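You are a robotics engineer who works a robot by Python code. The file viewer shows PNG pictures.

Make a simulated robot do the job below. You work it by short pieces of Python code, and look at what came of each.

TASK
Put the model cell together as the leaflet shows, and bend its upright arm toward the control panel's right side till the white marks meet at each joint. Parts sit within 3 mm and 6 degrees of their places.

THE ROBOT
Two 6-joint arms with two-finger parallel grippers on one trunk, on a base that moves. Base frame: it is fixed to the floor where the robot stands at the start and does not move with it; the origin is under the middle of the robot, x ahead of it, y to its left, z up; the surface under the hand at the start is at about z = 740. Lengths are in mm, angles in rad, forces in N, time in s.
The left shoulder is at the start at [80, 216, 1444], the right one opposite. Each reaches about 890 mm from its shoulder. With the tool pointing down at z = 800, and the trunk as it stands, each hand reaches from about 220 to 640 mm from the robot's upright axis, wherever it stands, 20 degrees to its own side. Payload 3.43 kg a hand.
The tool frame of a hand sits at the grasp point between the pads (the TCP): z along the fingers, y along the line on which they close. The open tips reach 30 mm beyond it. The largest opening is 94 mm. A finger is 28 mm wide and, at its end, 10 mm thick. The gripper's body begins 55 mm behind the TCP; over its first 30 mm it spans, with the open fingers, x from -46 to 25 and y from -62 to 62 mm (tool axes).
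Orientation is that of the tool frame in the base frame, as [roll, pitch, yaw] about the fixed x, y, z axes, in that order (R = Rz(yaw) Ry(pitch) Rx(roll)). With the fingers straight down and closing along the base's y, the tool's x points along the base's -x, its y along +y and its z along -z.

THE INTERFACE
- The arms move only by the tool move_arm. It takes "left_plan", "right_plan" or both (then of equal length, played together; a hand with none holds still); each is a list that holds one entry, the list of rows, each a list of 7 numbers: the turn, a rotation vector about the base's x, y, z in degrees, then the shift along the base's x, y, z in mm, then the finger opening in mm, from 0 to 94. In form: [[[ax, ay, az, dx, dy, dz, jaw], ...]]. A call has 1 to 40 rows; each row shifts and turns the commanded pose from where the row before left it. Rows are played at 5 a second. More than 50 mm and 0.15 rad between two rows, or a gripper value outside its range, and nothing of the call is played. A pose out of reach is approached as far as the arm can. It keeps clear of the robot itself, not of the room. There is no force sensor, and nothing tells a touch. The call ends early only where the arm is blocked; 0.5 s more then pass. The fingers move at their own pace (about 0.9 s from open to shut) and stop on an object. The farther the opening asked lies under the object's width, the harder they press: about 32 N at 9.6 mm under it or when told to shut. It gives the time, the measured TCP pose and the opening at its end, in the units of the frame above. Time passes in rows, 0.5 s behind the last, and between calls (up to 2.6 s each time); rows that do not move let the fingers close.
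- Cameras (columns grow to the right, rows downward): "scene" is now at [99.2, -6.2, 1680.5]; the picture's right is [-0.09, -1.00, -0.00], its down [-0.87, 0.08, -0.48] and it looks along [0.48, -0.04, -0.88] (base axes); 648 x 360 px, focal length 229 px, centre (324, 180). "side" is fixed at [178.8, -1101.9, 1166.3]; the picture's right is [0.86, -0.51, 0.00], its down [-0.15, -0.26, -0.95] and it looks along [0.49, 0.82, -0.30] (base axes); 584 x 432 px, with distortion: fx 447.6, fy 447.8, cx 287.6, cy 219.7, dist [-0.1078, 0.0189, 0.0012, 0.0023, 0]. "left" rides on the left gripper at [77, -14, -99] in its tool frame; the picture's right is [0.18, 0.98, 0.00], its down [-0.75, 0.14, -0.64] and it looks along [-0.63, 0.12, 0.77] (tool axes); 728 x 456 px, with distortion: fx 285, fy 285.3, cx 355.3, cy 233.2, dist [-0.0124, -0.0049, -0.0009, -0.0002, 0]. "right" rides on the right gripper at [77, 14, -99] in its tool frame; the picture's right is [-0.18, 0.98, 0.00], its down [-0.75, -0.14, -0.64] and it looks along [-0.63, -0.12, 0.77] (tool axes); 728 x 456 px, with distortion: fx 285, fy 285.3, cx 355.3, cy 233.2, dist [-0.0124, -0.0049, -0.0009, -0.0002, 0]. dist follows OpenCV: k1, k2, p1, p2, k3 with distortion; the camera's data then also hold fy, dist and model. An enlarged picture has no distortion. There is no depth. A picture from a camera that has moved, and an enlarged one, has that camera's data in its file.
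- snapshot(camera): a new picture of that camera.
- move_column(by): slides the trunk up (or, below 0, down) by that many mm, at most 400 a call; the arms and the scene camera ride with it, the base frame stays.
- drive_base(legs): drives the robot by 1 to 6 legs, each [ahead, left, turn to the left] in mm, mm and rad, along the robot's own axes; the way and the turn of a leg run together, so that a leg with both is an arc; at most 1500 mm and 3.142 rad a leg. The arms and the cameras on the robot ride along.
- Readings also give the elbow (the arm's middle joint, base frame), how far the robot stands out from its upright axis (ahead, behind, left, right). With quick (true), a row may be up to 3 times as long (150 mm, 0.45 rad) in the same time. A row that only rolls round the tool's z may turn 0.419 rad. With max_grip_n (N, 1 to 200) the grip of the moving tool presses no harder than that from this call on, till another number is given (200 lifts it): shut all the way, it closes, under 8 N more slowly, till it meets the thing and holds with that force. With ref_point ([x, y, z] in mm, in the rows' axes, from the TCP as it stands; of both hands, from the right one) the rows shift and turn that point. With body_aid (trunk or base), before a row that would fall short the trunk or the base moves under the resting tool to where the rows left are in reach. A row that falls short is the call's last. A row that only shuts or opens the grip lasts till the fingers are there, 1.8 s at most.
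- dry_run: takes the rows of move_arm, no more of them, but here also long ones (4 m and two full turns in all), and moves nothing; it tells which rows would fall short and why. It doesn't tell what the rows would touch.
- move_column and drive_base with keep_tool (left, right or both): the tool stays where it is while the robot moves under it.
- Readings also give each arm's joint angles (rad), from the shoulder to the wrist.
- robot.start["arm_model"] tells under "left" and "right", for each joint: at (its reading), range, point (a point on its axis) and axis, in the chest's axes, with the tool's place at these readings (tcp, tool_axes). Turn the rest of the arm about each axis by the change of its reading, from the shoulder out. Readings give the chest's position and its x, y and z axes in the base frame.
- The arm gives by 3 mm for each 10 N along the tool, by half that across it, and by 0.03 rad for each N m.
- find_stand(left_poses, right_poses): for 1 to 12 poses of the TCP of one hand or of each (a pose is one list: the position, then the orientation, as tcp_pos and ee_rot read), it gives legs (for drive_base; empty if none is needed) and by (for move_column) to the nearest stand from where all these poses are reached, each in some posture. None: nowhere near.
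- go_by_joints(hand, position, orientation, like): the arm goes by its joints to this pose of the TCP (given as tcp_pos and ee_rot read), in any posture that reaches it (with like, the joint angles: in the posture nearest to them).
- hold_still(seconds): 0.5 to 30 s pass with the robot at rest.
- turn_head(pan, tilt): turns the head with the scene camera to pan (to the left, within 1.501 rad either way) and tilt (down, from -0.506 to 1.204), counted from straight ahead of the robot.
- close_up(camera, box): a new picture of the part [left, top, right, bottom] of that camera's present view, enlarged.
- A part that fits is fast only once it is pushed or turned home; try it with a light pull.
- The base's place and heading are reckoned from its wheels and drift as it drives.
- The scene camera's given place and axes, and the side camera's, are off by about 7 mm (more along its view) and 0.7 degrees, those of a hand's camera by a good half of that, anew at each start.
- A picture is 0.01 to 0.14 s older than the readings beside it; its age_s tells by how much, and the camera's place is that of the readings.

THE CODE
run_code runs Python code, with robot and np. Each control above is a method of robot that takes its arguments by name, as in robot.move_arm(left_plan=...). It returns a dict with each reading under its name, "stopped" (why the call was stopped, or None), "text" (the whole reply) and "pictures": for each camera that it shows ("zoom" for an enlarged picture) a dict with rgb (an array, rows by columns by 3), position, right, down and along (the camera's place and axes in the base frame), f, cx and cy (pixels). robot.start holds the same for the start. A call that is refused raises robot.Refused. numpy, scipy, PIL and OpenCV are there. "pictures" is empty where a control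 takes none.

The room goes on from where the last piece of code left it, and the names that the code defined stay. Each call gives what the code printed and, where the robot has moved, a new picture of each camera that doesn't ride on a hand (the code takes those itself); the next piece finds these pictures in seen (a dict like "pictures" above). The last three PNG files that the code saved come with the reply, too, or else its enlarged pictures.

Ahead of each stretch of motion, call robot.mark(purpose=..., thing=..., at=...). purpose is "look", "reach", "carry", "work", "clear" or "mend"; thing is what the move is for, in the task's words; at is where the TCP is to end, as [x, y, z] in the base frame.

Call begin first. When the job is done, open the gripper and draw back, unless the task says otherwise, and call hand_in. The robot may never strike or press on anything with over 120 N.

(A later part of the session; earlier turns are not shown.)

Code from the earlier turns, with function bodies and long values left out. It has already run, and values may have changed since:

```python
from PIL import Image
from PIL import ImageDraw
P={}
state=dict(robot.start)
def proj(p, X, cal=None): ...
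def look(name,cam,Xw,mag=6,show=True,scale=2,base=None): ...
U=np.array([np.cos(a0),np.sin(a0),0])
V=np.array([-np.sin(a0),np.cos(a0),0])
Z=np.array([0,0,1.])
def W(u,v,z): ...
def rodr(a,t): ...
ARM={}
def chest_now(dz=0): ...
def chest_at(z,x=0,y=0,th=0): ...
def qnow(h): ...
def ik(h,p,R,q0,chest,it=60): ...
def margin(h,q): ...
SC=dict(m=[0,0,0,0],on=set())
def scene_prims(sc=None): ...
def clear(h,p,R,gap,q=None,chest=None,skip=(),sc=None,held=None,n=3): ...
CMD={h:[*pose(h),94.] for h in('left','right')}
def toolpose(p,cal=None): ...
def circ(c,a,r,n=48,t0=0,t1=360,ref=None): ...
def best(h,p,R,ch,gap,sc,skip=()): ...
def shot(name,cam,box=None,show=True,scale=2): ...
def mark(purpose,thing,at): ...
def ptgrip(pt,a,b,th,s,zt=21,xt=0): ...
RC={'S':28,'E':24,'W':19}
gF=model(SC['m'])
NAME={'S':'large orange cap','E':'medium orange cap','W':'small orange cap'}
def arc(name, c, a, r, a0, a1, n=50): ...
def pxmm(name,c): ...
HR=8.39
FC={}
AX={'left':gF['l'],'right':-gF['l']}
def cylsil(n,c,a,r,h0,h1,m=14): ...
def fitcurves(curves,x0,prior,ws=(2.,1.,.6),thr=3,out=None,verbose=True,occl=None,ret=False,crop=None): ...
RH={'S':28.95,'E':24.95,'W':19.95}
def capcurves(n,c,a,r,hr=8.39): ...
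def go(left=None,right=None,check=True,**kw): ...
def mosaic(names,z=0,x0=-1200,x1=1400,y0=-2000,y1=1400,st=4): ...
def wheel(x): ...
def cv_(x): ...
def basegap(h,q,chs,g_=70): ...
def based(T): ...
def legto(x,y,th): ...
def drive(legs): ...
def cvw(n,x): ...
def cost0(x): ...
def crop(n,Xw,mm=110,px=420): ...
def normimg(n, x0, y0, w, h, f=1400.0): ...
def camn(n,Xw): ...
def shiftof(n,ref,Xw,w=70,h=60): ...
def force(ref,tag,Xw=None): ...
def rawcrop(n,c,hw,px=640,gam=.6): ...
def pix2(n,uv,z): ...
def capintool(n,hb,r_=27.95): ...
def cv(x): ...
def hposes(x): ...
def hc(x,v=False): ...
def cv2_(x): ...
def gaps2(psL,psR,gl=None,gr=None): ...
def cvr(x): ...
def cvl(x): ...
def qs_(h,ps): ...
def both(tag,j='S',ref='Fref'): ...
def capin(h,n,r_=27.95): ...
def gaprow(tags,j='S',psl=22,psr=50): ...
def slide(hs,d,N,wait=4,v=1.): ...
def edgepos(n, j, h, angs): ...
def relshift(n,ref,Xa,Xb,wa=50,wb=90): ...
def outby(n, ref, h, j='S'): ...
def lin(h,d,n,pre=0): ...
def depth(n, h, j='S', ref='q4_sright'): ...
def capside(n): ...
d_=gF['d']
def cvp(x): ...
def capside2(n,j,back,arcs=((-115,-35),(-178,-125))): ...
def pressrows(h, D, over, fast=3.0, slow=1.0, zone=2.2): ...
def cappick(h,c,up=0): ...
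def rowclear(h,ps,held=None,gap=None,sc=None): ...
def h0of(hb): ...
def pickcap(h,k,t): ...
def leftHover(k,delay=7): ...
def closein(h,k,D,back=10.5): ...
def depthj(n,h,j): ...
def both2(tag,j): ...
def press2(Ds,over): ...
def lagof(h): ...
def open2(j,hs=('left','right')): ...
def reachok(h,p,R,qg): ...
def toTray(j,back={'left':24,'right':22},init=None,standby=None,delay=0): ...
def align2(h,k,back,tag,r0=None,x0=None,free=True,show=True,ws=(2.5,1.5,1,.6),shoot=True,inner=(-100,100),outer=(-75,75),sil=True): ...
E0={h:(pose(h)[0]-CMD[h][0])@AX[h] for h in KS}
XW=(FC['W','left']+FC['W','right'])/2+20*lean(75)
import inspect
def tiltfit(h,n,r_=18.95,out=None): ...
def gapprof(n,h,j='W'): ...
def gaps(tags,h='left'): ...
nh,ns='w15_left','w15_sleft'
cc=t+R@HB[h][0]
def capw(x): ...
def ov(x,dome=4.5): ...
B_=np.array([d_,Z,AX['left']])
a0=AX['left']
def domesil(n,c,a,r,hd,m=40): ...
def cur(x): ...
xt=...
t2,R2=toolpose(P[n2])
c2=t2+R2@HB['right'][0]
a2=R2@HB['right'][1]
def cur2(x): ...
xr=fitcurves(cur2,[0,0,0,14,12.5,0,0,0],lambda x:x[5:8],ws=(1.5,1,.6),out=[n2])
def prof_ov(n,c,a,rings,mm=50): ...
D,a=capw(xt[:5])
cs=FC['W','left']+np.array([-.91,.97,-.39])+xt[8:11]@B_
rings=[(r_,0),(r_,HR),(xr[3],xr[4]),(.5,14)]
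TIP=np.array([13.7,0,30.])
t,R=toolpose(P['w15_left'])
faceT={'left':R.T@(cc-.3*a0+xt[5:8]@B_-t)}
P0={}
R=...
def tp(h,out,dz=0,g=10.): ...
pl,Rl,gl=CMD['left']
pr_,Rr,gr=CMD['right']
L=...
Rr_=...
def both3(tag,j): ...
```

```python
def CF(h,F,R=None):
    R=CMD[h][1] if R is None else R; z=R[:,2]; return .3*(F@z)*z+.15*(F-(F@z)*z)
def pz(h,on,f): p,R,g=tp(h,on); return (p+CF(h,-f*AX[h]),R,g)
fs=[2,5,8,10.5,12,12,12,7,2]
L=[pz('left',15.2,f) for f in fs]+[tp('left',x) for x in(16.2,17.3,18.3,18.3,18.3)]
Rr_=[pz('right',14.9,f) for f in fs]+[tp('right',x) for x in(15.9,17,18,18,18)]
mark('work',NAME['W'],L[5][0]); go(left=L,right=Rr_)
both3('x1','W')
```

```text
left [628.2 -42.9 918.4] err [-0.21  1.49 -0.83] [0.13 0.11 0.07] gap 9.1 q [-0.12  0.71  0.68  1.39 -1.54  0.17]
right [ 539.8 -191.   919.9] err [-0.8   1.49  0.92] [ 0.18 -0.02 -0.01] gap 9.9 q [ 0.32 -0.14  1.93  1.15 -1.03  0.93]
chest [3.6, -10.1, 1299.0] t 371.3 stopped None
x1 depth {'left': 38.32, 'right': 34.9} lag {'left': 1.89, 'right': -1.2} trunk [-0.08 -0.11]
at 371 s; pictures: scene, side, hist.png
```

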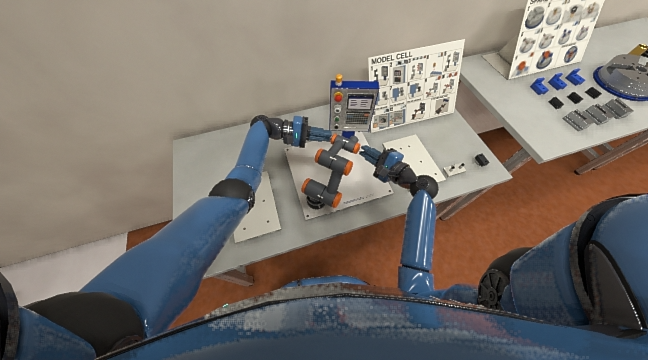

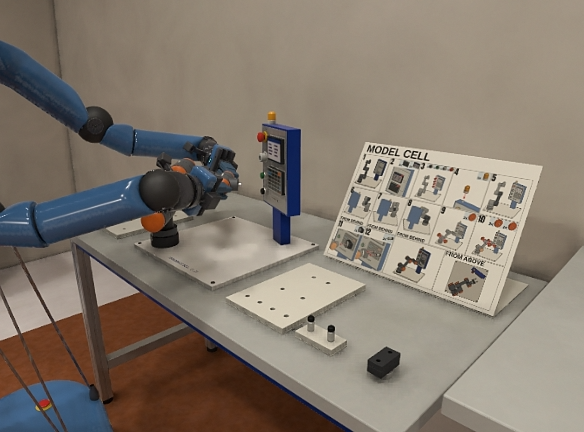

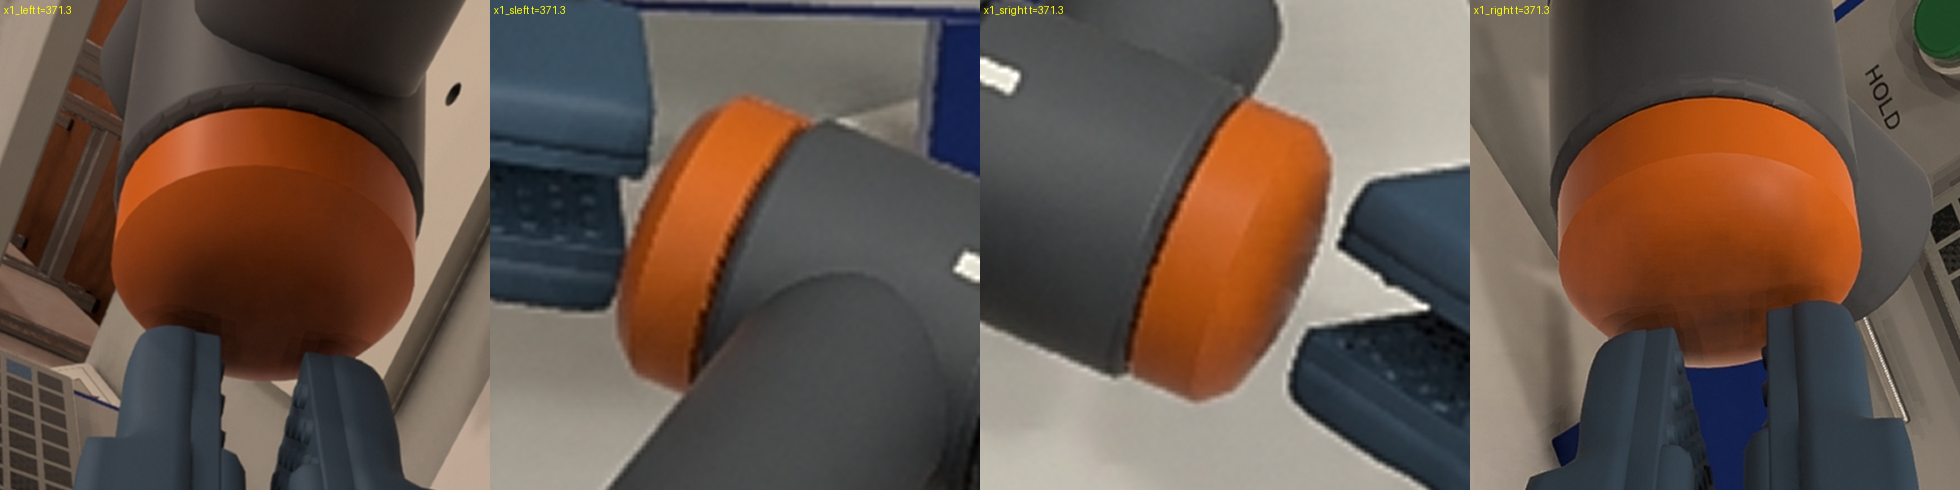

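```python
def seatfit(h,j,nh,x0=None,out=True):
    a0=AX[h]; B=np.array([d_,Z,a0]); r=RC[j]-.05; rh=RH[j]
    def cur(x):
        a=rodr(d_,np.radians(x[3]))@rodr(Z,np.radians(x[4]))@a0; ch=FC[j,h]+x[5:8]@B; e=ch+x[:3]@B
        return [(nh,arc(nh,ch-1.5*a0,a0,rh,-75,75,30),ch,'any',.7)]+[(nh,Q,ch-8*a0,'any',1) for Q in cylsil(nh,ch,a0,rh,-1.8,-9,8)]+capcurves(nh,e,a,r,HR)+[(nh,Q,e+4*a,'any',1) for Q in cylsil(nh,e,a,r,1,HR-1,6)]
    s=fitcurves(lambda x:capcurves(nh,FC[j,h]+x@B+.7*a0,a0,r,HR),np.zeros(3) if x0 is None else x0,lambda x:x*.02,ws=(3,2,1,.6),verbose=False)
    return fitcurves(cur,np.r_[0,0,.7,0,0,s],lambda x:x[:1]*.3,ws=(.6,.4,.3),out=[nh] if out else None)
for h in('left','right'): x=seatfit(h,'W','x1_'+h)
x=seatfit('left','W','x0_left',out=False)
```

```text
fit [-0.16  0.08  1.27 -0.39 -0.15 -0.02 -2.87 -0.19] n [26, 8, 8, 50, 43, 6, 4] med res 0.024
fit [-0.77  0.74  1.76 -0.09  0.04  0.85 -1.74 -2.03] n [18, 7, 8, 50, 46, 6, 6] med res 0.014
fit [ 0.09  0.18  0.35 -1.01 -0.12 -2.8   0.31  3.67] n [3, 4, 0, 41, 5, 2, 2] med res 0.037
at 371 s; pictures: f_x1_left.png, f_x1_right.png
```

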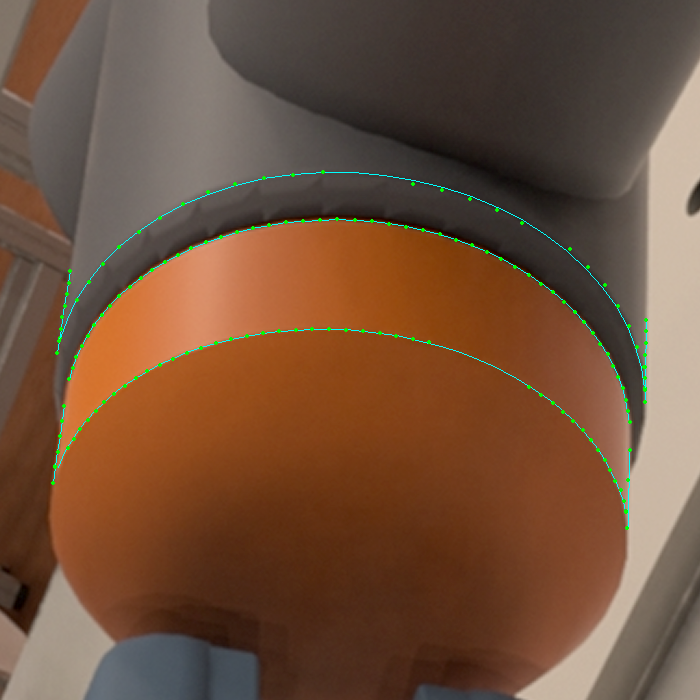

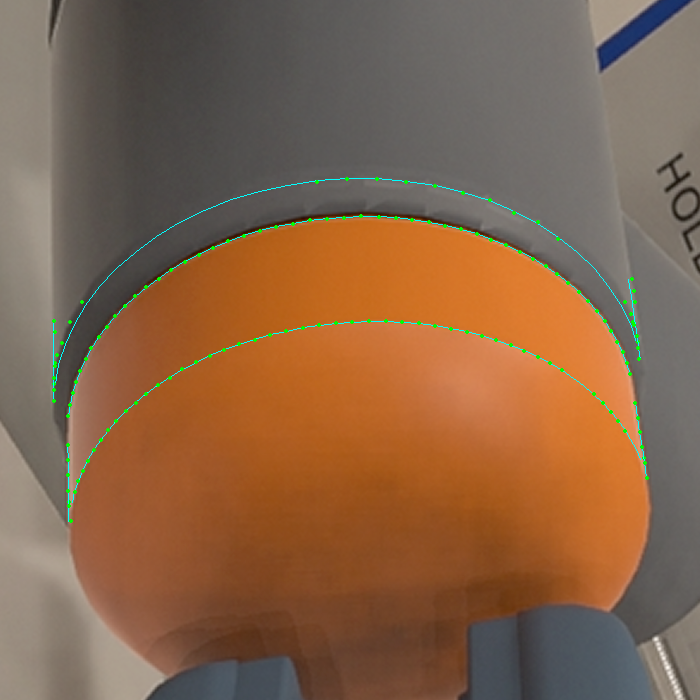

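```python
SC['on']|={'WL','WR'}
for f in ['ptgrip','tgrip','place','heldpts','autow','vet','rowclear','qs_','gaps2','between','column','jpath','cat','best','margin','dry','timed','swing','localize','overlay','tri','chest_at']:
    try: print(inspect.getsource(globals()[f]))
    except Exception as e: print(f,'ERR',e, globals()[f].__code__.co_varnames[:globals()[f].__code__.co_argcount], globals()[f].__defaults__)
print(list(scene_prims())); print({k:np.round(v,1) for k,v in gF.items()}); print(SC['on']); print(NAME)
```

```text
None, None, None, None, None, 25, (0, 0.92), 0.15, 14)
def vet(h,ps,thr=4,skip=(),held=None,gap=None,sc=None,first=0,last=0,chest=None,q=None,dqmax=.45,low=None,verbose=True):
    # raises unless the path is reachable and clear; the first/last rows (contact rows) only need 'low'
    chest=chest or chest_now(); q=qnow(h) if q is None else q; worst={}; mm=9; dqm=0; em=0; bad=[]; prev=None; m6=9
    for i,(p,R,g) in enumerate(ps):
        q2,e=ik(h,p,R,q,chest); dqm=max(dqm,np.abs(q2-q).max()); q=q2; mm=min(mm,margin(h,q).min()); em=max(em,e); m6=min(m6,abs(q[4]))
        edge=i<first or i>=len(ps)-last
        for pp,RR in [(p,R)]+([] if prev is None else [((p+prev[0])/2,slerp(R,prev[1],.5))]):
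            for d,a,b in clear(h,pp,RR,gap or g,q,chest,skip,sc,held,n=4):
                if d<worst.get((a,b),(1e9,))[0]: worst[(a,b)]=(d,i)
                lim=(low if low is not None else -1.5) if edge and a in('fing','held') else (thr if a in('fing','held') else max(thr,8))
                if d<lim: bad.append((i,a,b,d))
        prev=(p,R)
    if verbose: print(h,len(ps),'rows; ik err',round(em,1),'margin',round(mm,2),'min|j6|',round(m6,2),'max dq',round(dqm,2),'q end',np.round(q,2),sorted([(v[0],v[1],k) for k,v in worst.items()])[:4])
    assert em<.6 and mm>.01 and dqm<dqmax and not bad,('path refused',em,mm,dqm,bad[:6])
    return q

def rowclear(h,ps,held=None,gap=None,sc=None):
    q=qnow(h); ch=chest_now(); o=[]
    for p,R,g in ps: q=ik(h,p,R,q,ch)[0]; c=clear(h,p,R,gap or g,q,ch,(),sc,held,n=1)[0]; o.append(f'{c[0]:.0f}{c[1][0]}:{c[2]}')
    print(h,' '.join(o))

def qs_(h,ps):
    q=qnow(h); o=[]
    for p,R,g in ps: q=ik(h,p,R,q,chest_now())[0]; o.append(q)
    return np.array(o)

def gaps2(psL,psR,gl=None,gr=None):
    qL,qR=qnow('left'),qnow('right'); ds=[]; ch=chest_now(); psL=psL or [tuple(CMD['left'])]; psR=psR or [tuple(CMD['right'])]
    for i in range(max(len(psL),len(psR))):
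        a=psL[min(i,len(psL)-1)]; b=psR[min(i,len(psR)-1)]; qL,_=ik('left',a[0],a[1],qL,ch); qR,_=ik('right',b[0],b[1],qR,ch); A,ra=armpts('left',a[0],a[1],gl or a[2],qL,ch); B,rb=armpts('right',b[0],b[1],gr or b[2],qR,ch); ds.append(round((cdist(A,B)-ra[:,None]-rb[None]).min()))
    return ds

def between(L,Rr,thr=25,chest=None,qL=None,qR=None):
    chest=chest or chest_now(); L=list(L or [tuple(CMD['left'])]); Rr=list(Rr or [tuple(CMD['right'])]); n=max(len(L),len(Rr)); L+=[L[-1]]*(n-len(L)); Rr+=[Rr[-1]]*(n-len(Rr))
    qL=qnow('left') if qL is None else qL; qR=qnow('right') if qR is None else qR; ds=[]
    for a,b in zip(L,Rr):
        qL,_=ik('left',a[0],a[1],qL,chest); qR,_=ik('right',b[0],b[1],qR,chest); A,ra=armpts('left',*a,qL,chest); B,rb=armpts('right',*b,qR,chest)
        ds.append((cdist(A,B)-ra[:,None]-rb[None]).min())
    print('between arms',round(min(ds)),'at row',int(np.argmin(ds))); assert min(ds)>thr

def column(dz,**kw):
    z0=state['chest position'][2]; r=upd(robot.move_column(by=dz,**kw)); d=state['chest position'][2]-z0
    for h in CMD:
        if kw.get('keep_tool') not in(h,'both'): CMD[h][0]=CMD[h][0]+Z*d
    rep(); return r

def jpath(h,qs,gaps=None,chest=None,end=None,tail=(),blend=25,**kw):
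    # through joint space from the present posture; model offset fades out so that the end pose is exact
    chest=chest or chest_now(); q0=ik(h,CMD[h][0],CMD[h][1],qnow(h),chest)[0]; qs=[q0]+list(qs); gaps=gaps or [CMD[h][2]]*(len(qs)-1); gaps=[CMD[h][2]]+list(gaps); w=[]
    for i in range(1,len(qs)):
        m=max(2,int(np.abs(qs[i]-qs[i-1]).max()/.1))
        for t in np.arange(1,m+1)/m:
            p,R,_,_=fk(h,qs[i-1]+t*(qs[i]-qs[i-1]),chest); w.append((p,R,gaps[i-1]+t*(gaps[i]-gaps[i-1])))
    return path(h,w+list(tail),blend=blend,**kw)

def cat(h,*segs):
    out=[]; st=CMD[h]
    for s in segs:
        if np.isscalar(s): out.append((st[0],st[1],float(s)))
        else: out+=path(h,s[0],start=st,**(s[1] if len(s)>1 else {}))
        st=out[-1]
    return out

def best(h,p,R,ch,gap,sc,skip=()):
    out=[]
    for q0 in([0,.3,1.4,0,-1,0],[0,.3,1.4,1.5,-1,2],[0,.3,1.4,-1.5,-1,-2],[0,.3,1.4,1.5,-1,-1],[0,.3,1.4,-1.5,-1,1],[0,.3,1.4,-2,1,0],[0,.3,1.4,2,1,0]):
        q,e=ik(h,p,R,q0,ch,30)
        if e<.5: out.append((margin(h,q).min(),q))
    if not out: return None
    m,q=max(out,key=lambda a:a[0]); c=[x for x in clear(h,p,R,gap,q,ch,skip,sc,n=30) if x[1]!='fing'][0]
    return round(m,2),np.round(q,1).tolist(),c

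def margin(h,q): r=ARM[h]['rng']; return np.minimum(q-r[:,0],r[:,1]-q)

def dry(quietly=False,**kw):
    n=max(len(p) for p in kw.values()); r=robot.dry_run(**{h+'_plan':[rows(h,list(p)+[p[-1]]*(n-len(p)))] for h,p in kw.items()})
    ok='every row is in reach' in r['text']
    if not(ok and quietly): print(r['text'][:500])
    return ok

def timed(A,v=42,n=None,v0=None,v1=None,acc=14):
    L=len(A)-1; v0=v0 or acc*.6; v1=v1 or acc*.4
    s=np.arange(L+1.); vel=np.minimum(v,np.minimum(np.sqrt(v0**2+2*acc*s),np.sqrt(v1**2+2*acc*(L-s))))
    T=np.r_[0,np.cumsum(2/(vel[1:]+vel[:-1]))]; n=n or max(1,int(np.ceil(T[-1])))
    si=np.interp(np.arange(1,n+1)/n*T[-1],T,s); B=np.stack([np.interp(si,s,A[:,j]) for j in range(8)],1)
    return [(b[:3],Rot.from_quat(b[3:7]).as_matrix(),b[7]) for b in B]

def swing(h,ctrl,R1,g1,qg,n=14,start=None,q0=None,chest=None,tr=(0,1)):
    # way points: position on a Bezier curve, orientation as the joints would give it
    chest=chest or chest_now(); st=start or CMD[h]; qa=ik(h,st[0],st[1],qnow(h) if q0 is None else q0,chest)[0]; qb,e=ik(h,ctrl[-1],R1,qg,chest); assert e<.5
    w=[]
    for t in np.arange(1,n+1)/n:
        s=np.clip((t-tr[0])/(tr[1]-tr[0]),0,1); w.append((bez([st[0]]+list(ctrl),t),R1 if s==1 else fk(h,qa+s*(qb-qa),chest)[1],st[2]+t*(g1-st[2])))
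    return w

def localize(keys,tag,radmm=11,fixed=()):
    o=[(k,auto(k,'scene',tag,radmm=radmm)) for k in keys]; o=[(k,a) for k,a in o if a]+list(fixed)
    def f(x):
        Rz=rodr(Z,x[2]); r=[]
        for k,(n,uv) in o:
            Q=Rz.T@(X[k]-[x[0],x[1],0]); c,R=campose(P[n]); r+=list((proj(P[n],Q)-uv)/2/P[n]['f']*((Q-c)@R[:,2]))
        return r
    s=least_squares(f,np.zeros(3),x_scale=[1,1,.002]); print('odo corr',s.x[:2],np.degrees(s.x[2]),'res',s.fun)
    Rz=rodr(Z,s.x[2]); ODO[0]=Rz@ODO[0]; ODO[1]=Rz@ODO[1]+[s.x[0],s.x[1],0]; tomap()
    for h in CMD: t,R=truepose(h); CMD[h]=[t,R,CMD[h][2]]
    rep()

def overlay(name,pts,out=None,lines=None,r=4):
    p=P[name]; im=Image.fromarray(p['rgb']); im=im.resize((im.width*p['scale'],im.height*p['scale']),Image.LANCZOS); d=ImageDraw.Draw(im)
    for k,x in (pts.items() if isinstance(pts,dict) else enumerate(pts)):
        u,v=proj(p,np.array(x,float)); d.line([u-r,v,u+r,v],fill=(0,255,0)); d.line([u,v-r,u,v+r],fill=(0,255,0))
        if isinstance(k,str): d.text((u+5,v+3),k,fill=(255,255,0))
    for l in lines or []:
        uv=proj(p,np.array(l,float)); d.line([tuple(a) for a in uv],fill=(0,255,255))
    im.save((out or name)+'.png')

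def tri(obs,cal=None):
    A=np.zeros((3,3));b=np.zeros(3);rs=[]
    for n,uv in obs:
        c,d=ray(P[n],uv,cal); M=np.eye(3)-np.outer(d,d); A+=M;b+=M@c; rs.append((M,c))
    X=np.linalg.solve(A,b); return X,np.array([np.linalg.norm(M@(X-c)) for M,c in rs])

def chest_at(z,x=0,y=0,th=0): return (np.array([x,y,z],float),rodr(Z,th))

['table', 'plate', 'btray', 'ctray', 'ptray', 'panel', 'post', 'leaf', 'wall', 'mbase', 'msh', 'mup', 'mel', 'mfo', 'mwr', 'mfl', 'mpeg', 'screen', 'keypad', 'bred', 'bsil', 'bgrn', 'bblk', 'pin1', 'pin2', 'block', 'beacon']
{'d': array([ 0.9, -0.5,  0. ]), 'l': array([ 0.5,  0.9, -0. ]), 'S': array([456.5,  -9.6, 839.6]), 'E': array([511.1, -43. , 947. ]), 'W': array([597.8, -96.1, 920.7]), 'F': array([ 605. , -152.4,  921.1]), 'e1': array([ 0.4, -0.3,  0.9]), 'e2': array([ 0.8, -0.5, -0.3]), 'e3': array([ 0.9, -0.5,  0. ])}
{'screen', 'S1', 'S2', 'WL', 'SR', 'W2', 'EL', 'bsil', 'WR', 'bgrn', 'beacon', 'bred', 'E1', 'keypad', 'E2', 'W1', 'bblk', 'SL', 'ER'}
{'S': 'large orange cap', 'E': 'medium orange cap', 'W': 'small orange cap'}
at 371 s; pictures: none, as the robot has not moved
```

```python
shot('lf11','side',[322,222,420,294],False); shot('blk_side','side',[290,300,410,389],False)
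a=Image.fromarray(P['lf11']['rgb']).resize((980,725),Image.BICUBIC); b=Image.fromarray(P['blk_side']['rgb']).resize((980,725),Image.BICUBIC)
Image.fromarray(np.hstack([np.array(a),np.array(b)])).save('a.png'); print([k for k in P if 'lf' in k or 'leaf' in k or 'blk' in k or 'pin' in k or 'bl' in k])
```

```text
['lf1', 'lf2', 'lf_S2', 'lf9', 'lf11', 'lf9s', 'blk_side']
at 371 s; pictures: a.png
```

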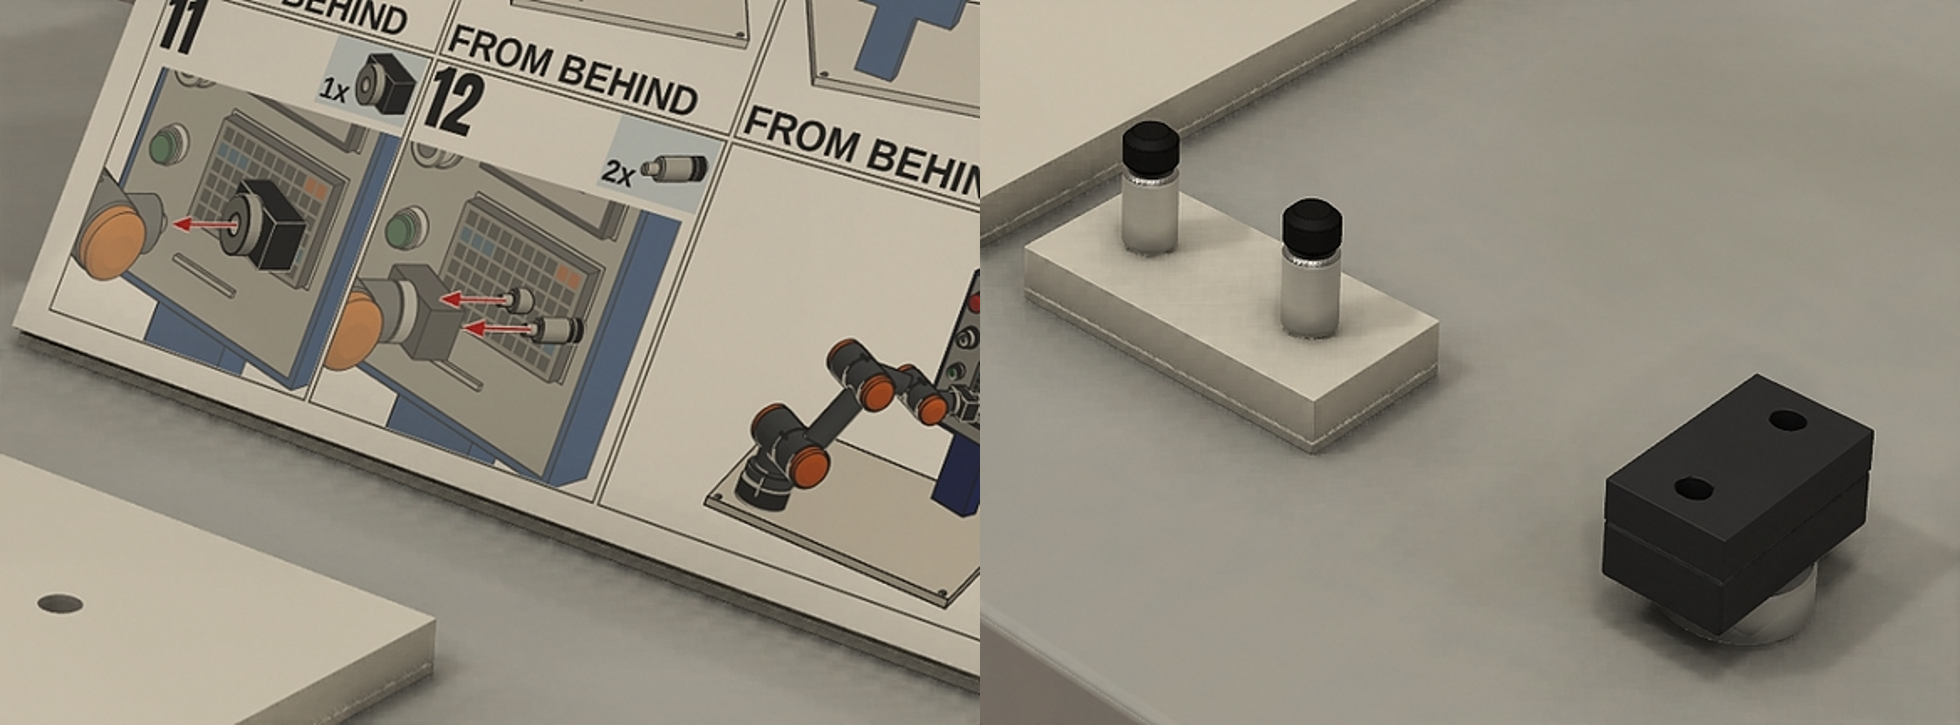

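```python
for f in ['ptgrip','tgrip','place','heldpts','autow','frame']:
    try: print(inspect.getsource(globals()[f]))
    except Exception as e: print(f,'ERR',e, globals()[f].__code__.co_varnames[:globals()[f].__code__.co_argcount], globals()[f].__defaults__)
shot('lf13','side',[380,232,500,321],False); shot('lf14','scene',[360,75,468,135],False)
a=Image.fromarray(P['lf13']['rgb']).resize((980,725),Image.BICUBIC); b=Image.fromarray(P['lf14']['rgb']).resize((1000,556),Image.BICUBIC); c=Image.new('RGB',(1980,725)); c.paste(a,(0,0)); c.paste(b,(980,0)); c.save('a.png')
```

```text
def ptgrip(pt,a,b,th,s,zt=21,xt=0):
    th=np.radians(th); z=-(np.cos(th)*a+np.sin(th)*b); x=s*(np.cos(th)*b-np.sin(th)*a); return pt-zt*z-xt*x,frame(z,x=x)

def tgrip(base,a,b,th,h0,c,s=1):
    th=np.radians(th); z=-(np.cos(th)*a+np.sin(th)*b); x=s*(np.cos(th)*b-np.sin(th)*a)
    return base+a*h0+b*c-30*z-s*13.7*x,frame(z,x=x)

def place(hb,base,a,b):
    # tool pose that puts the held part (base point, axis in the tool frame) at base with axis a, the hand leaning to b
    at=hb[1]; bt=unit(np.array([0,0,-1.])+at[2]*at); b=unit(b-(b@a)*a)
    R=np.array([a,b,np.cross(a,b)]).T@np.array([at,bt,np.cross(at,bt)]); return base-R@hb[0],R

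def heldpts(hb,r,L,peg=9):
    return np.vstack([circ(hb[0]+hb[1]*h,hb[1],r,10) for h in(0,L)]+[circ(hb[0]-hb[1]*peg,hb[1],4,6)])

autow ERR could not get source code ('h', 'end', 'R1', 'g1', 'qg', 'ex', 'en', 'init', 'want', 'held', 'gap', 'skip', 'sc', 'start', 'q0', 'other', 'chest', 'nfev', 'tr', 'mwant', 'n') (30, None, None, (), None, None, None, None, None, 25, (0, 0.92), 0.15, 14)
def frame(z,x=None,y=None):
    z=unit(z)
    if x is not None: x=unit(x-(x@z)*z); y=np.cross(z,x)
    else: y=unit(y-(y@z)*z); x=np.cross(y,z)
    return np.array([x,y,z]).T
at 371 s; pictures: a.png
```

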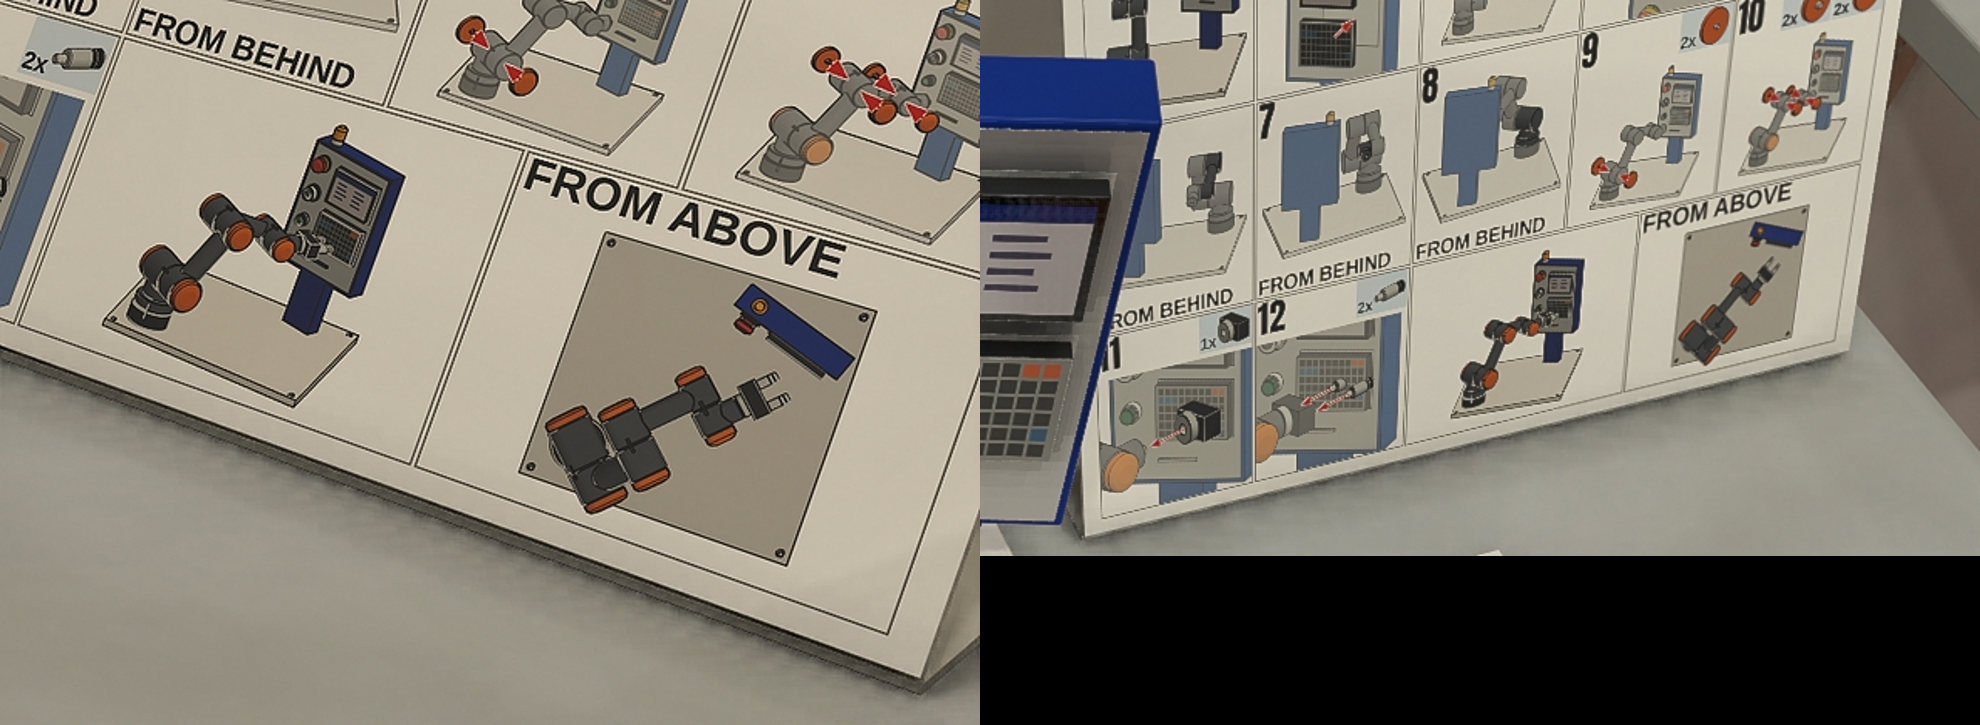

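```python
F_=gF['F']; l_=AX['left']
print(W(10.5,-740,764),W(8.4,-594.6,771),W(9.3,-638.7,771),F_,U,V, chest_now()[0], qnow('right'),qnow('left'))
print(ARM['right']['rng'].round(2))
scB=dict(SC); scB['on']=set(SC['on'])|{'block'}; scP=dict(SC); scP['on']=set(SC['on'])|{'block','pin1','pin2'}
print(list(scene_prims(scP)))
ch0=chest_now()
for cz in(1299,1230,1170,1110):
    ch=(np.array([ch0[0][0],ch0[0][1],cz]),ch0[1])
    for th in(45,57,68):
        print(cz,th)
        for nm,pp,sk in(('pickB',ptgrip(W(10.5,-740,764),Z,-U,th,-1),('block',)),('putB',ptgrip(F_+23*d_,d_,-l_,th,-1),()),('pickP',ptgrip(W(8.4,-594.6,771),Z,-U,th,-1),('pin1','pin2')),('putPL',ptgrip(F_+(29+18+12)*d_+14.5*l_,d_,-l_,th,-1),())):
            print('   ',nm,best('right',*pp,ch,30,SC,sk))
```

```text
[ 588.59 -689.82  764.  ] [ 551.1  -549.33  771.  ] [ 562.72 -591.88  771.  ] [ 605.03 -152.42  921.05] [0.97 0.24 0.  ] [-0.24  0.97  0.  ] [   3.6  -10.1 1299. ] [ 0.32 -0.14  1.93  1.15 -1.03  0.93] [-0.12  0.71  0.68  1.39 -1.54  0.17]
[[-1.87  1.87]
 [-1.15  2.16]
 [ 0.03  2.57]
 [-2.86  2.86]
 [-2.01  2.01]
 [-3.    3.  ]]
['table', 'plate', 'btray', 'ctray', 'ptray', 'panel', 'post', 'leaf', 'wall', 'mbase', 'msh', 'mup', 'mel', 'mfo', 'mwr', 'mfl', 'mpeg', 'screen', 'keypad', 'bred', 'bsil', 'bgrn', 'bblk', 'block', 'beacon']
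1299 45
    pickB None
    putB None
    pickP (np.float64(0.76), [0.9, 0.4, 1.2, 0.7, -1.2, 1.9], (57.2, 'body', 'table'))
    putPL None
1299 57
    pickB None
    putB (np.float64(0.13), [0.3, 0.8, 0.4, -1.7, 1.9, -0.4], (39.5, 'cam', 'panel'))
    pickP (np.float64(0.83), [1.0, 0.3, 1.1, 1.0, -1.2, 1.7], (37.6, 'body', 'table'))
    putPL None
1299 68
    pickB None
    putB (np.float64(0.29), [0.3, 0.5, 0.9, -1.6, 1.7, -0.2], (56.8, 'cam', 'panel'))
    pickP (np.float64(0.85), [1.0, 0.4, 1.0, -1.9, 1.2, -1.7], (19.4, 'body', 'table'))
    putPL (np.float64(0.3), [0.3, 0.8, 0.5, -1.6, 1.7, -0.3], (29.2, 'body', 'panel'))
1230 45
    pickB (np.float64(0.19), [1.0, 1.0, 0.2, 0.8, -1.1, 1.6], (50.2, 'body', 'table'))
    putB None
    pickP (np.float64(0.6), [0.9, 0.3, 1.4, 0.7, -1.4, 2.0], (57.2, 'body', 'table'))
    putPL None
1230 57
    pickB None
    putB (np.float64(0.11), [0.3, 0.7, 0.9, -1.6, 1.9, -0.0], (39.5, 'cam', 'panel'))
    pickP (np.float64(0.7), [1.0, 0.3, 1.4, 0.9, -1.3, 1.9], (37.6, 'body', 'table'))
    putPL (np.float64(0.13), [0.3, 0.9, 0.5, -1.6, 1.9, -0.2], (18.3, 'body', 'panel'))
1230 68
    pickB None
    putB (np.float64(0.28), [0.3, 0.5, 1.2, -1.6, 1.7, 0.1], (56.8, 'cam', 'panel'))
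    pickP (np.float64(0.77), [1.0, 0.3, 1.3, -2.0, 1.2, -1.4], (19.4, 'body', 'table'))
    putPL (np.float64(0.29), [0.3, 0.6, 0.9, -1.6, 1.7, -0.0], (29.2, 'body', 'panel'))
1170 45
    pickB (np.float64(0.67), [1.0, 0.8, 0.8, 0.8, -1.3, 1.8], (50.2, 'body', 'table'))
    putB None
    pickP (np.float64(0.46), [0.9, 0.4, 1.6, 0.7, -1.5, 2.2], (57.2, 'body', 'table'))
    putPL None
1170 57
    pickB (np.float64(0.65), [1.0, 0.8, 0.7, 1.0, -1.3, 1.7], (30.6, 'body', 'table'))
    putB (np.float64(0.12), [0.3, 0.6, 1.1, -1.5, 1.9, 0.2], (39.5, 'cam', 'panel'))
    pickP (np.float64(0.59), [1.0, 0.3, 1.5, -2.2, 1.4, -1.1], (37.6, 'body', 'table'))
    putPL (np.float64(0.12), [0.3, 0.8, 0.8, -1.6, 1.9, 0.0], (18.3, 'body', 'panel'))
1170 68
    pickB (np.float64(0.46), [1.1, 0.8, 0.5, 1.2, -1.2, 1.4], (12.4, 'body', 'table'))
    putB (np.float64(0.29), [0.3, 0.5, 1.3, -1.5, 1.7, 0.3], (56.8, 'cam', 'panel'))
    pickP (np.float64(0.69), [1.0, 0.3, 1.5, -2.0, 1.3, -1.3], (19.4, 'body', 'table'))
    putPL (np.float64(0.3), [0.3, 0.6, 1.1, -1.5, 1.7, 0.2], (29.2, 'body', 'panel'))
1110 45
    pickB (np.float64(0.53), [1.0, 0.8, 0.9, 0.7, -1.5, 2.0], (50.2, 'body', 'table'))
    putB None
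    pickP (np.float64(0.33), [0.9, 0.4, 1.7, -2.4, 1.7, -0.9], (57.2, 'body', 'table'))
    putPL None
1110 57
    pickB (np.float64(0.61), [1.0, 0.8, 0.9, -2.2, 1.4, -1.3], (30.6, 'body', 'table'))
    putB (np.float64(0.13), [0.3, 0.7, 1.2, -1.5, 1.9, 0.4], (39.5, 'cam', 'panel'))
    pickP (np.float64(0.48), [1.0, 0.4, 1.7, -2.3, 1.5, -1.0], (37.6, 'body', 'table'))
    putPL (np.float64(0.13), [0.3, 0.8, 1.0, -1.5, 1.9, 0.2], (18.3, 'body', 'panel'))
1110 68
    pickB (np.float64(0.68), [1.1, 0.8, 0.8, -2.0, 1.3, -1.4], (12.4, 'body', 'table'))
    putB (np.float64(0.3), [0.3, 0.5, 1.5, -1.5, 1.7, 0.4], (33.5, 'elbow', 'table'))
    pickP (np.float64(0.6), [1.0, 0.3, 1.6, -2.1, 1.4, -1.1], (19.4, 'body', 'table'))
    putPL (np.float64(0.3), [0.3, 0.7, 1.3, -1.5, 1.7, 0.4], (29.2, 'body', 'panel'))
at 371 s; pictures: none, as the robot has not moved
```

```python
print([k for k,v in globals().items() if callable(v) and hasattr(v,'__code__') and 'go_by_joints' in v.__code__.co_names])
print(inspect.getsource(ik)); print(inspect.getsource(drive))
print(state.keys())
def uv_(X): return np.array([(X-W(0,0,0))@U,(X-W(0,0,0))@V]).round(0)
print('base in u,v',uv_(chest_now()[0]))
th=68
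poses={'pickB':(ptgrip(W(10.5,-740,764),Z,-U,th,-1),[1,.8,.8,1.2,-1.3,1.6]),'putB':(ptgrip(F_+23*d_,d_,-l_,th,-1),[.3,.5,.9,1.55,-1.7,2.9]),'pickP':(ptgrip(W(8.4,-594.6,771),Z,-U,th,-1),[1,.4,1,1.2,-1.2,1.5]),'putPL':(ptgrip(F_+59*d_+14.5*l_,d_,-l_,th,-1),[.3,.8,.5,1.55,-1.7,2.8])}
res=[]
for x in(-60,0,60,120):
  for y in(-10,-100,-200,-300):
    for yaw in(-.5,-.25,0,.25):
      for cz in(1200,1250,1300,1350):
        ch=chest_at(cz,x,y,yaw); ms=[]; qs=[]
        for k,(pp,q0) in poses.items():
            q,e=ik('right',*pp,np.array(q0,float)-[yaw*-1,0,0,0,0,0],ch,15)
            if e>.5: break
            ms.append(margin('right',q).min()); qs.append(q)
        else: res.append((round(min(ms),2),x,y,yaw,cz,uv_(ch[0]),np.round(qs,2)))
res.sort(key=lambda a:-a[0]); print(len(res))
for r in res[:14]: print(r[:6],r[6][0],r[6][1],r[6][3])
```

```text
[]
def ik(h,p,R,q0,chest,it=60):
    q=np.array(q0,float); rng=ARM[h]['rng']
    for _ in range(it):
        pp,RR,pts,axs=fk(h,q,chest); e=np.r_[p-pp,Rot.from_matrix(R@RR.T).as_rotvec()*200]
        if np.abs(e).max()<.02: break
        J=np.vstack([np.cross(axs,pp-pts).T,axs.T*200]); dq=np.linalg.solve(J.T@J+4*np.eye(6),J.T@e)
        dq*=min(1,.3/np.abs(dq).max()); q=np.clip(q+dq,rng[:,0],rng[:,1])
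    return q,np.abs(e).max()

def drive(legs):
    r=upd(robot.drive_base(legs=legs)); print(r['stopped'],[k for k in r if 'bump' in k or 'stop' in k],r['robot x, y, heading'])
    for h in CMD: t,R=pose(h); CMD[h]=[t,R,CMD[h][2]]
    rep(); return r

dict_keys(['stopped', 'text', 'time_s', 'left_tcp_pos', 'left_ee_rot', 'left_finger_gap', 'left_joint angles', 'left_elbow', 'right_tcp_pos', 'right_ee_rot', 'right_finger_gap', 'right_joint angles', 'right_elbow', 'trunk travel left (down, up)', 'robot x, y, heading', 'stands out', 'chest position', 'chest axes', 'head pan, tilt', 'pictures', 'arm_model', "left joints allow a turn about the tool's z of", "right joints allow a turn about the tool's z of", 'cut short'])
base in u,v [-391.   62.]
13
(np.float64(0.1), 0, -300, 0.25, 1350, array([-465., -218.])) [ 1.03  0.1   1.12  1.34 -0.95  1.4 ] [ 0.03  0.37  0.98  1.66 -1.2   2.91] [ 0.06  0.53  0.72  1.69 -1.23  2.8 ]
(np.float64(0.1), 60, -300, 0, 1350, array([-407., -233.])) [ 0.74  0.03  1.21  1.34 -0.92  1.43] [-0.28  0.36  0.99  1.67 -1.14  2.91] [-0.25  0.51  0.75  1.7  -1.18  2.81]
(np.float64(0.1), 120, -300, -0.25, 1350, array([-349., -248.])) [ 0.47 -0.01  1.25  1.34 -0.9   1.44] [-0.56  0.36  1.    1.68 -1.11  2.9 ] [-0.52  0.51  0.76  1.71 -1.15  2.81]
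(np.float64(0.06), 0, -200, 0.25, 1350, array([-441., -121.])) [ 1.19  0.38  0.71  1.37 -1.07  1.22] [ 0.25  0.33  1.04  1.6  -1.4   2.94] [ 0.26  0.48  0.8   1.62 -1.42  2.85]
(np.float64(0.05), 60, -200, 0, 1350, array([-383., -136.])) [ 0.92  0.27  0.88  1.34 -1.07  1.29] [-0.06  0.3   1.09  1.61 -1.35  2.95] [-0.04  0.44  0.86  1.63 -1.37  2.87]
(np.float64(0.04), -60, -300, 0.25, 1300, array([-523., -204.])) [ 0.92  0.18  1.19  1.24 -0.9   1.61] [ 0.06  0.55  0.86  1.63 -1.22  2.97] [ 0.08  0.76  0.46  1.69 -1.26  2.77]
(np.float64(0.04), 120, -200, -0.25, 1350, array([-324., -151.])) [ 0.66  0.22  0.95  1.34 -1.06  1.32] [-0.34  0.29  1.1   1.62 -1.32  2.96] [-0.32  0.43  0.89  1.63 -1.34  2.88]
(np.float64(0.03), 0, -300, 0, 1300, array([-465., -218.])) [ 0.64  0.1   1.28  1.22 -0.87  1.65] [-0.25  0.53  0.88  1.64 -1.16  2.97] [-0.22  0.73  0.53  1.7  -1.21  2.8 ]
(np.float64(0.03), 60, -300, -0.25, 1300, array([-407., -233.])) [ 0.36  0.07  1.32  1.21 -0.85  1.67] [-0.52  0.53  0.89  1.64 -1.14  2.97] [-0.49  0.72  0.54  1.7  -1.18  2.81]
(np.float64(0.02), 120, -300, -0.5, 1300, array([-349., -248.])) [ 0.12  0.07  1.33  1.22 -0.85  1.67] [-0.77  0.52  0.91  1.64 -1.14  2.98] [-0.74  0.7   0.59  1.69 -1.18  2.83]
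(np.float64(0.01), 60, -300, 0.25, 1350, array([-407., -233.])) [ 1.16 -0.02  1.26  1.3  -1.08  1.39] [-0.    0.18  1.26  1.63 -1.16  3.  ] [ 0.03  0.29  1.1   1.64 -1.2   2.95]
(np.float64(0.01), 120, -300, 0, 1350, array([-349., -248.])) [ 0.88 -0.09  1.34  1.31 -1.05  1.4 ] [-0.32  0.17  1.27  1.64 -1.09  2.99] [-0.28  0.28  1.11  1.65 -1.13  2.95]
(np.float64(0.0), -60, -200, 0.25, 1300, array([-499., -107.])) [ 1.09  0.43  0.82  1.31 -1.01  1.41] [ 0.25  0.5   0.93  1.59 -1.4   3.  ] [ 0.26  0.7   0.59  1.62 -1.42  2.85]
at 371 s; pictures: none, as the robot has not moved
```

```python
print(state['stands out'],state['trunk travel left (down, up)'])
def bl(phi): p=np.radians(phi); return -np.cos(p)*l_+np.sin(p)*Z
for cz in(1280,1300,1320,1340,1360):
    ch=(np.array([ch0[0][0],ch0[0][1],cz]),ch0[1]); print(cz)
    for nm,pp,q0 in[('putB',ptgrip(F_+26*d_,d_,-l_,68,-1,zt=14),[.3,.5,.9,1.55,-1.7,2.9]),('hovB',ptgrip(F_+42*d_,d_,-l_,68,-1,zt=14),[.3,.5,.9,1.55,-1.7,2.9]),('pickP',ptgrip(W(9.3,-638.7,771),Z,-U,68,-1),[1,.4,1,1.2,-1.2,1.5])]+[(f'hovPL{phi}',ptgrip(F_+62*d_+14.5*l_,d_,bl(phi),68,-1),[.3,.8,.5,1.55,-1.7,2.8]) for phi in(0,15,30)]:
        q,e=ik('right',*pp,q0,ch); print('   ',nm,round(e,1),q.round(2),round(margin('right',q).min(),2),clear('right',*pp,20,q,ch,('pin1','pin2'),SC,n=2))
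```

```text
[695.0, 336.0, 312.0, 376.0] [-631.0, 209.0]
1280
    putB 10.7 [ 0.33  0.52  0.96  1.56 -1.71  3.  ] 0.0 [(5.6, 'fing', 'mpeg'), (6.9, 'fing', 'mfl')]
    hovB 1.4 [ 0.34  0.59  0.85  1.55 -1.72  3.  ] 0.0 [(16.0, 'fing', 'mpeg'), (22.9, 'fing', 'mfl')]
    pickP 0.0 [ 1.03  0.49  0.8   1.26 -1.17  1.42] 0.76 [(2.6, 'fing', 'ptray'), (14.6, 'fing', 'table')]
    hovPL0 0.0 [ 0.34  0.71  0.62  1.54 -1.71  2.91] 0.1 [(11.7, 'fing', 'keypad'), (21.2, 'fing', 'panel')]
    hovPL15 37.4 [ 0.33  0.66  0.9   1.32 -1.71  3.  ] 0.0 [(9.7, 'fing', 'keypad'), (10.9, 'body', 'panel')]
    hovPL30 71.9 [ 0.29  0.67  1.04  1.1  -1.77  3.  ] 0.0 [(-2.3, 'body', 'panel'), (2.1, 'body', 'screen')]
1300
    putB 0.0 [ 0.33  0.54  0.86  1.55 -1.71  2.98] 0.03 [(5.6, 'fing', 'mpeg'), (6.9, 'fing', 'mfl')]
    hovB 0.0 [ 0.34  0.62  0.73  1.54 -1.72  2.92] 0.08 [(16.0, 'fing', 'mpeg'), (22.9, 'fing', 'mfl')]
    pickP 0.0 [ 1.03  0.54  0.65  1.31 -1.14  1.31] 0.61 [(2.6, 'fing', 'ptray'), (14.6, 'fing', 'table')]
    hovPL0 0.0 [ 0.34  0.79  0.4   1.52 -1.7   2.76] 0.24 [(11.7, 'fing', 'keypad'), (21.2, 'fing', 'panel')]
    hovPL15 23.3 [ 0.33  0.67  0.81  1.32 -1.69  3.  ] 0.0 [(9.7, 'fing', 'keypad'), (10.9, 'body', 'panel')]
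    hovPL30 61.8 [ 0.29  0.67  0.98  1.09 -1.74  3.  ] 0.0 [(-2.3, 'body', 'panel'), (2.1, 'body', 'screen')]
1320
    putB 0.0 [ 0.33  0.57  0.74  1.54 -1.71  2.89] 0.12 [(5.6, 'fing', 'mpeg'), (6.9, 'fing', 'mfl')]
    hovB 0.0 [ 0.34  0.67  0.58  1.52 -1.71  2.81] 0.19 [(16.0, 'fing', 'mpeg'), (22.9, 'fing', 'mfl')]
    pickP 0.0 [ 1.03  0.65  0.37  1.39 -1.11  1.13] 0.34 [(2.6, 'fing', 'ptray'), (14.6, 'fing', 'table')]
    hovPL0 7.8 [ 0.34  0.94  0.03  1.49 -1.69  2.54] 0.0 [(11.7, 'fing', 'keypad'), (21.2, 'fing', 'panel')]
    hovPL15 7.2 [ 0.33  0.7   0.7   1.31 -1.67  3.  ] 0.0 [(9.7, 'fing', 'keypad'), (10.9, 'body', 'panel')]
    hovPL30 51.1 [ 0.29  0.67  0.9   1.09 -1.71  3.  ] 0.0 [(-2.3, 'body', 'panel'), (2.1, 'body', 'screen')]
1340
    putB 0.0 [ 0.33  0.63  0.58  1.52 -1.7   2.77] 0.23 [(5.6, 'fing', 'mpeg'), (6.9, 'fing', 'mfl')]
    hovB 1.9 [ 0.34  0.82  0.2   1.49 -1.7   2.58] 0.16 [(16.0, 'fing', 'mpeg'), (22.9, 'fing', 'mfl')]
    pickP 7.2 [ 1.03  0.61  0.4   1.38 -1.09  1.12] 0.37 [(2.6, 'fing', 'ptray'), (14.6, 'fing', 'table')]
    hovPL0 15.9 [ 0.34  0.7   0.5   1.52 -1.7   2.77] 0.24 [(11.7, 'fing', 'keypad'), (21.2, 'fing', 'panel')]
    hovPL15 0.0 [ 0.33  0.74  0.55  1.3  -1.64  2.94] 0.07 [(9.7, 'fing', 'keypad'), (10.9, 'body', 'panel')]
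    hovPL30 39.6 [ 0.29  0.69  0.82  1.08 -1.67  3.  ] 0.0 [(-2.3, 'body', 'panel'), (2.1, 'body', 'screen')]
1360
    putB 1.3 [ 0.33  0.71  0.36  1.5  -1.69  2.63] 0.31 [(5.6, 'fing', 'mpeg'), (6.9, 'fing', 'mfl')]
    hovB 12.8 [ 0.34  0.73  0.33  1.5  -1.7   2.63] 0.3 [(16.0, 'fing', 'mpeg'), (22.9, 'fing', 'mfl')]
    pickP 15.3 [ 1.03  0.59  0.4   1.39 -1.07  1.11] 0.37 [(2.6, 'fing', 'ptray'), (14.6, 'fing', 'table')]
    hovPL0 24.9 [ 0.34  0.68  0.5   1.51 -1.7   2.74] 0.26 [(11.7, 'fing', 'keypad'), (21.2, 'fing', 'panel')]
    hovPL15 1.5 [ 0.33  0.79  0.4   1.29 -1.61  2.84] 0.17 [(9.7, 'fing', 'keypad'), (10.9, 'body', 'panel')]
    hovPL30 26.5 [ 0.29  0.71  0.71  1.07 -1.63  3.  ] 0.0 [(-2.3, 'body', 'panel'), (2.1, 'body', 'screen')]
at 371 s; pictures: none, as the robot has not moved
```

```python
def boxlines(c,e1,e2,e3,L=47.5,Wd=25.4,z0=9.3,z1=29.3):
    o=[]
    for z in(z0,z1): o.append([c+sa*L/2*e1+sb*Wd/2*e2+z*e3 for sa,sb in((1,1),(1,-1),(-1,-1),(-1,1),(1,1))])
    o+=[[c+sa*L/2*e1+sb*Wd/2*e2+z*e3 for z in(z0,z1)] for sa in(1,-1) for sb in(1,-1)]
    o+=[circ(c+z1*e3+s*14.5*e1,e3,4.4,24) for s in(1,-1)]+[circ(c+z*e3,e3,15,40) for z in(0,z0)]
    return o
def ovl(n,X,lines,mm=90,px=640,gam=.55):
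    p=P[n]; ce=proj(p,X); k=px/(mm*pxmm(n,X)); sc_=p['scale']; hw=px/2/k
    im=Image.fromarray(p['rgb']).transform((px,px),Image.AFFINE,(1/k/sc_,0,(ce[0]-hw)/sc_,0,1/k/sc_,(ce[1]-hw)/sc_),Image.BICUBIC).point(lambda v:int(255*(v/255)**gam)); dr=ImageDraw.Draw(im)
    for l in lines: dr.line([tuple(q) for q in (proj(p,np.array(l))-ce+hw)*k],fill=(0,255,255))
    return np.array(im)
BK=W(10.5,-740,740.7); PN={1:W(8.4,-594.6,753),2:W(9.3,-638.7,753)}
look('b0_side','side',BK+15*Z,6,False); look('b0_scene','scene',BK+15*Z,6,False); look('f0_side','side',F_,6,False); look('f0_scene','scene',F_,6,False)
ln=boxlines(BK,U,V,Z); fl=[circ(F_+x*d_,d_,r,30) for x,r in((0,15),(0,4),(9,4))]
Image.fromarray(np.vstack([np.hstack([ovl(n,BK+15*Z,ln) for n in('b0_side','b0_scene')]),np.hstack([ovl(n,F_,fl) for n in('f0_side','f0_scene')])])).save('a.png')
```

```text
at 371 s; pictures: a.png
```

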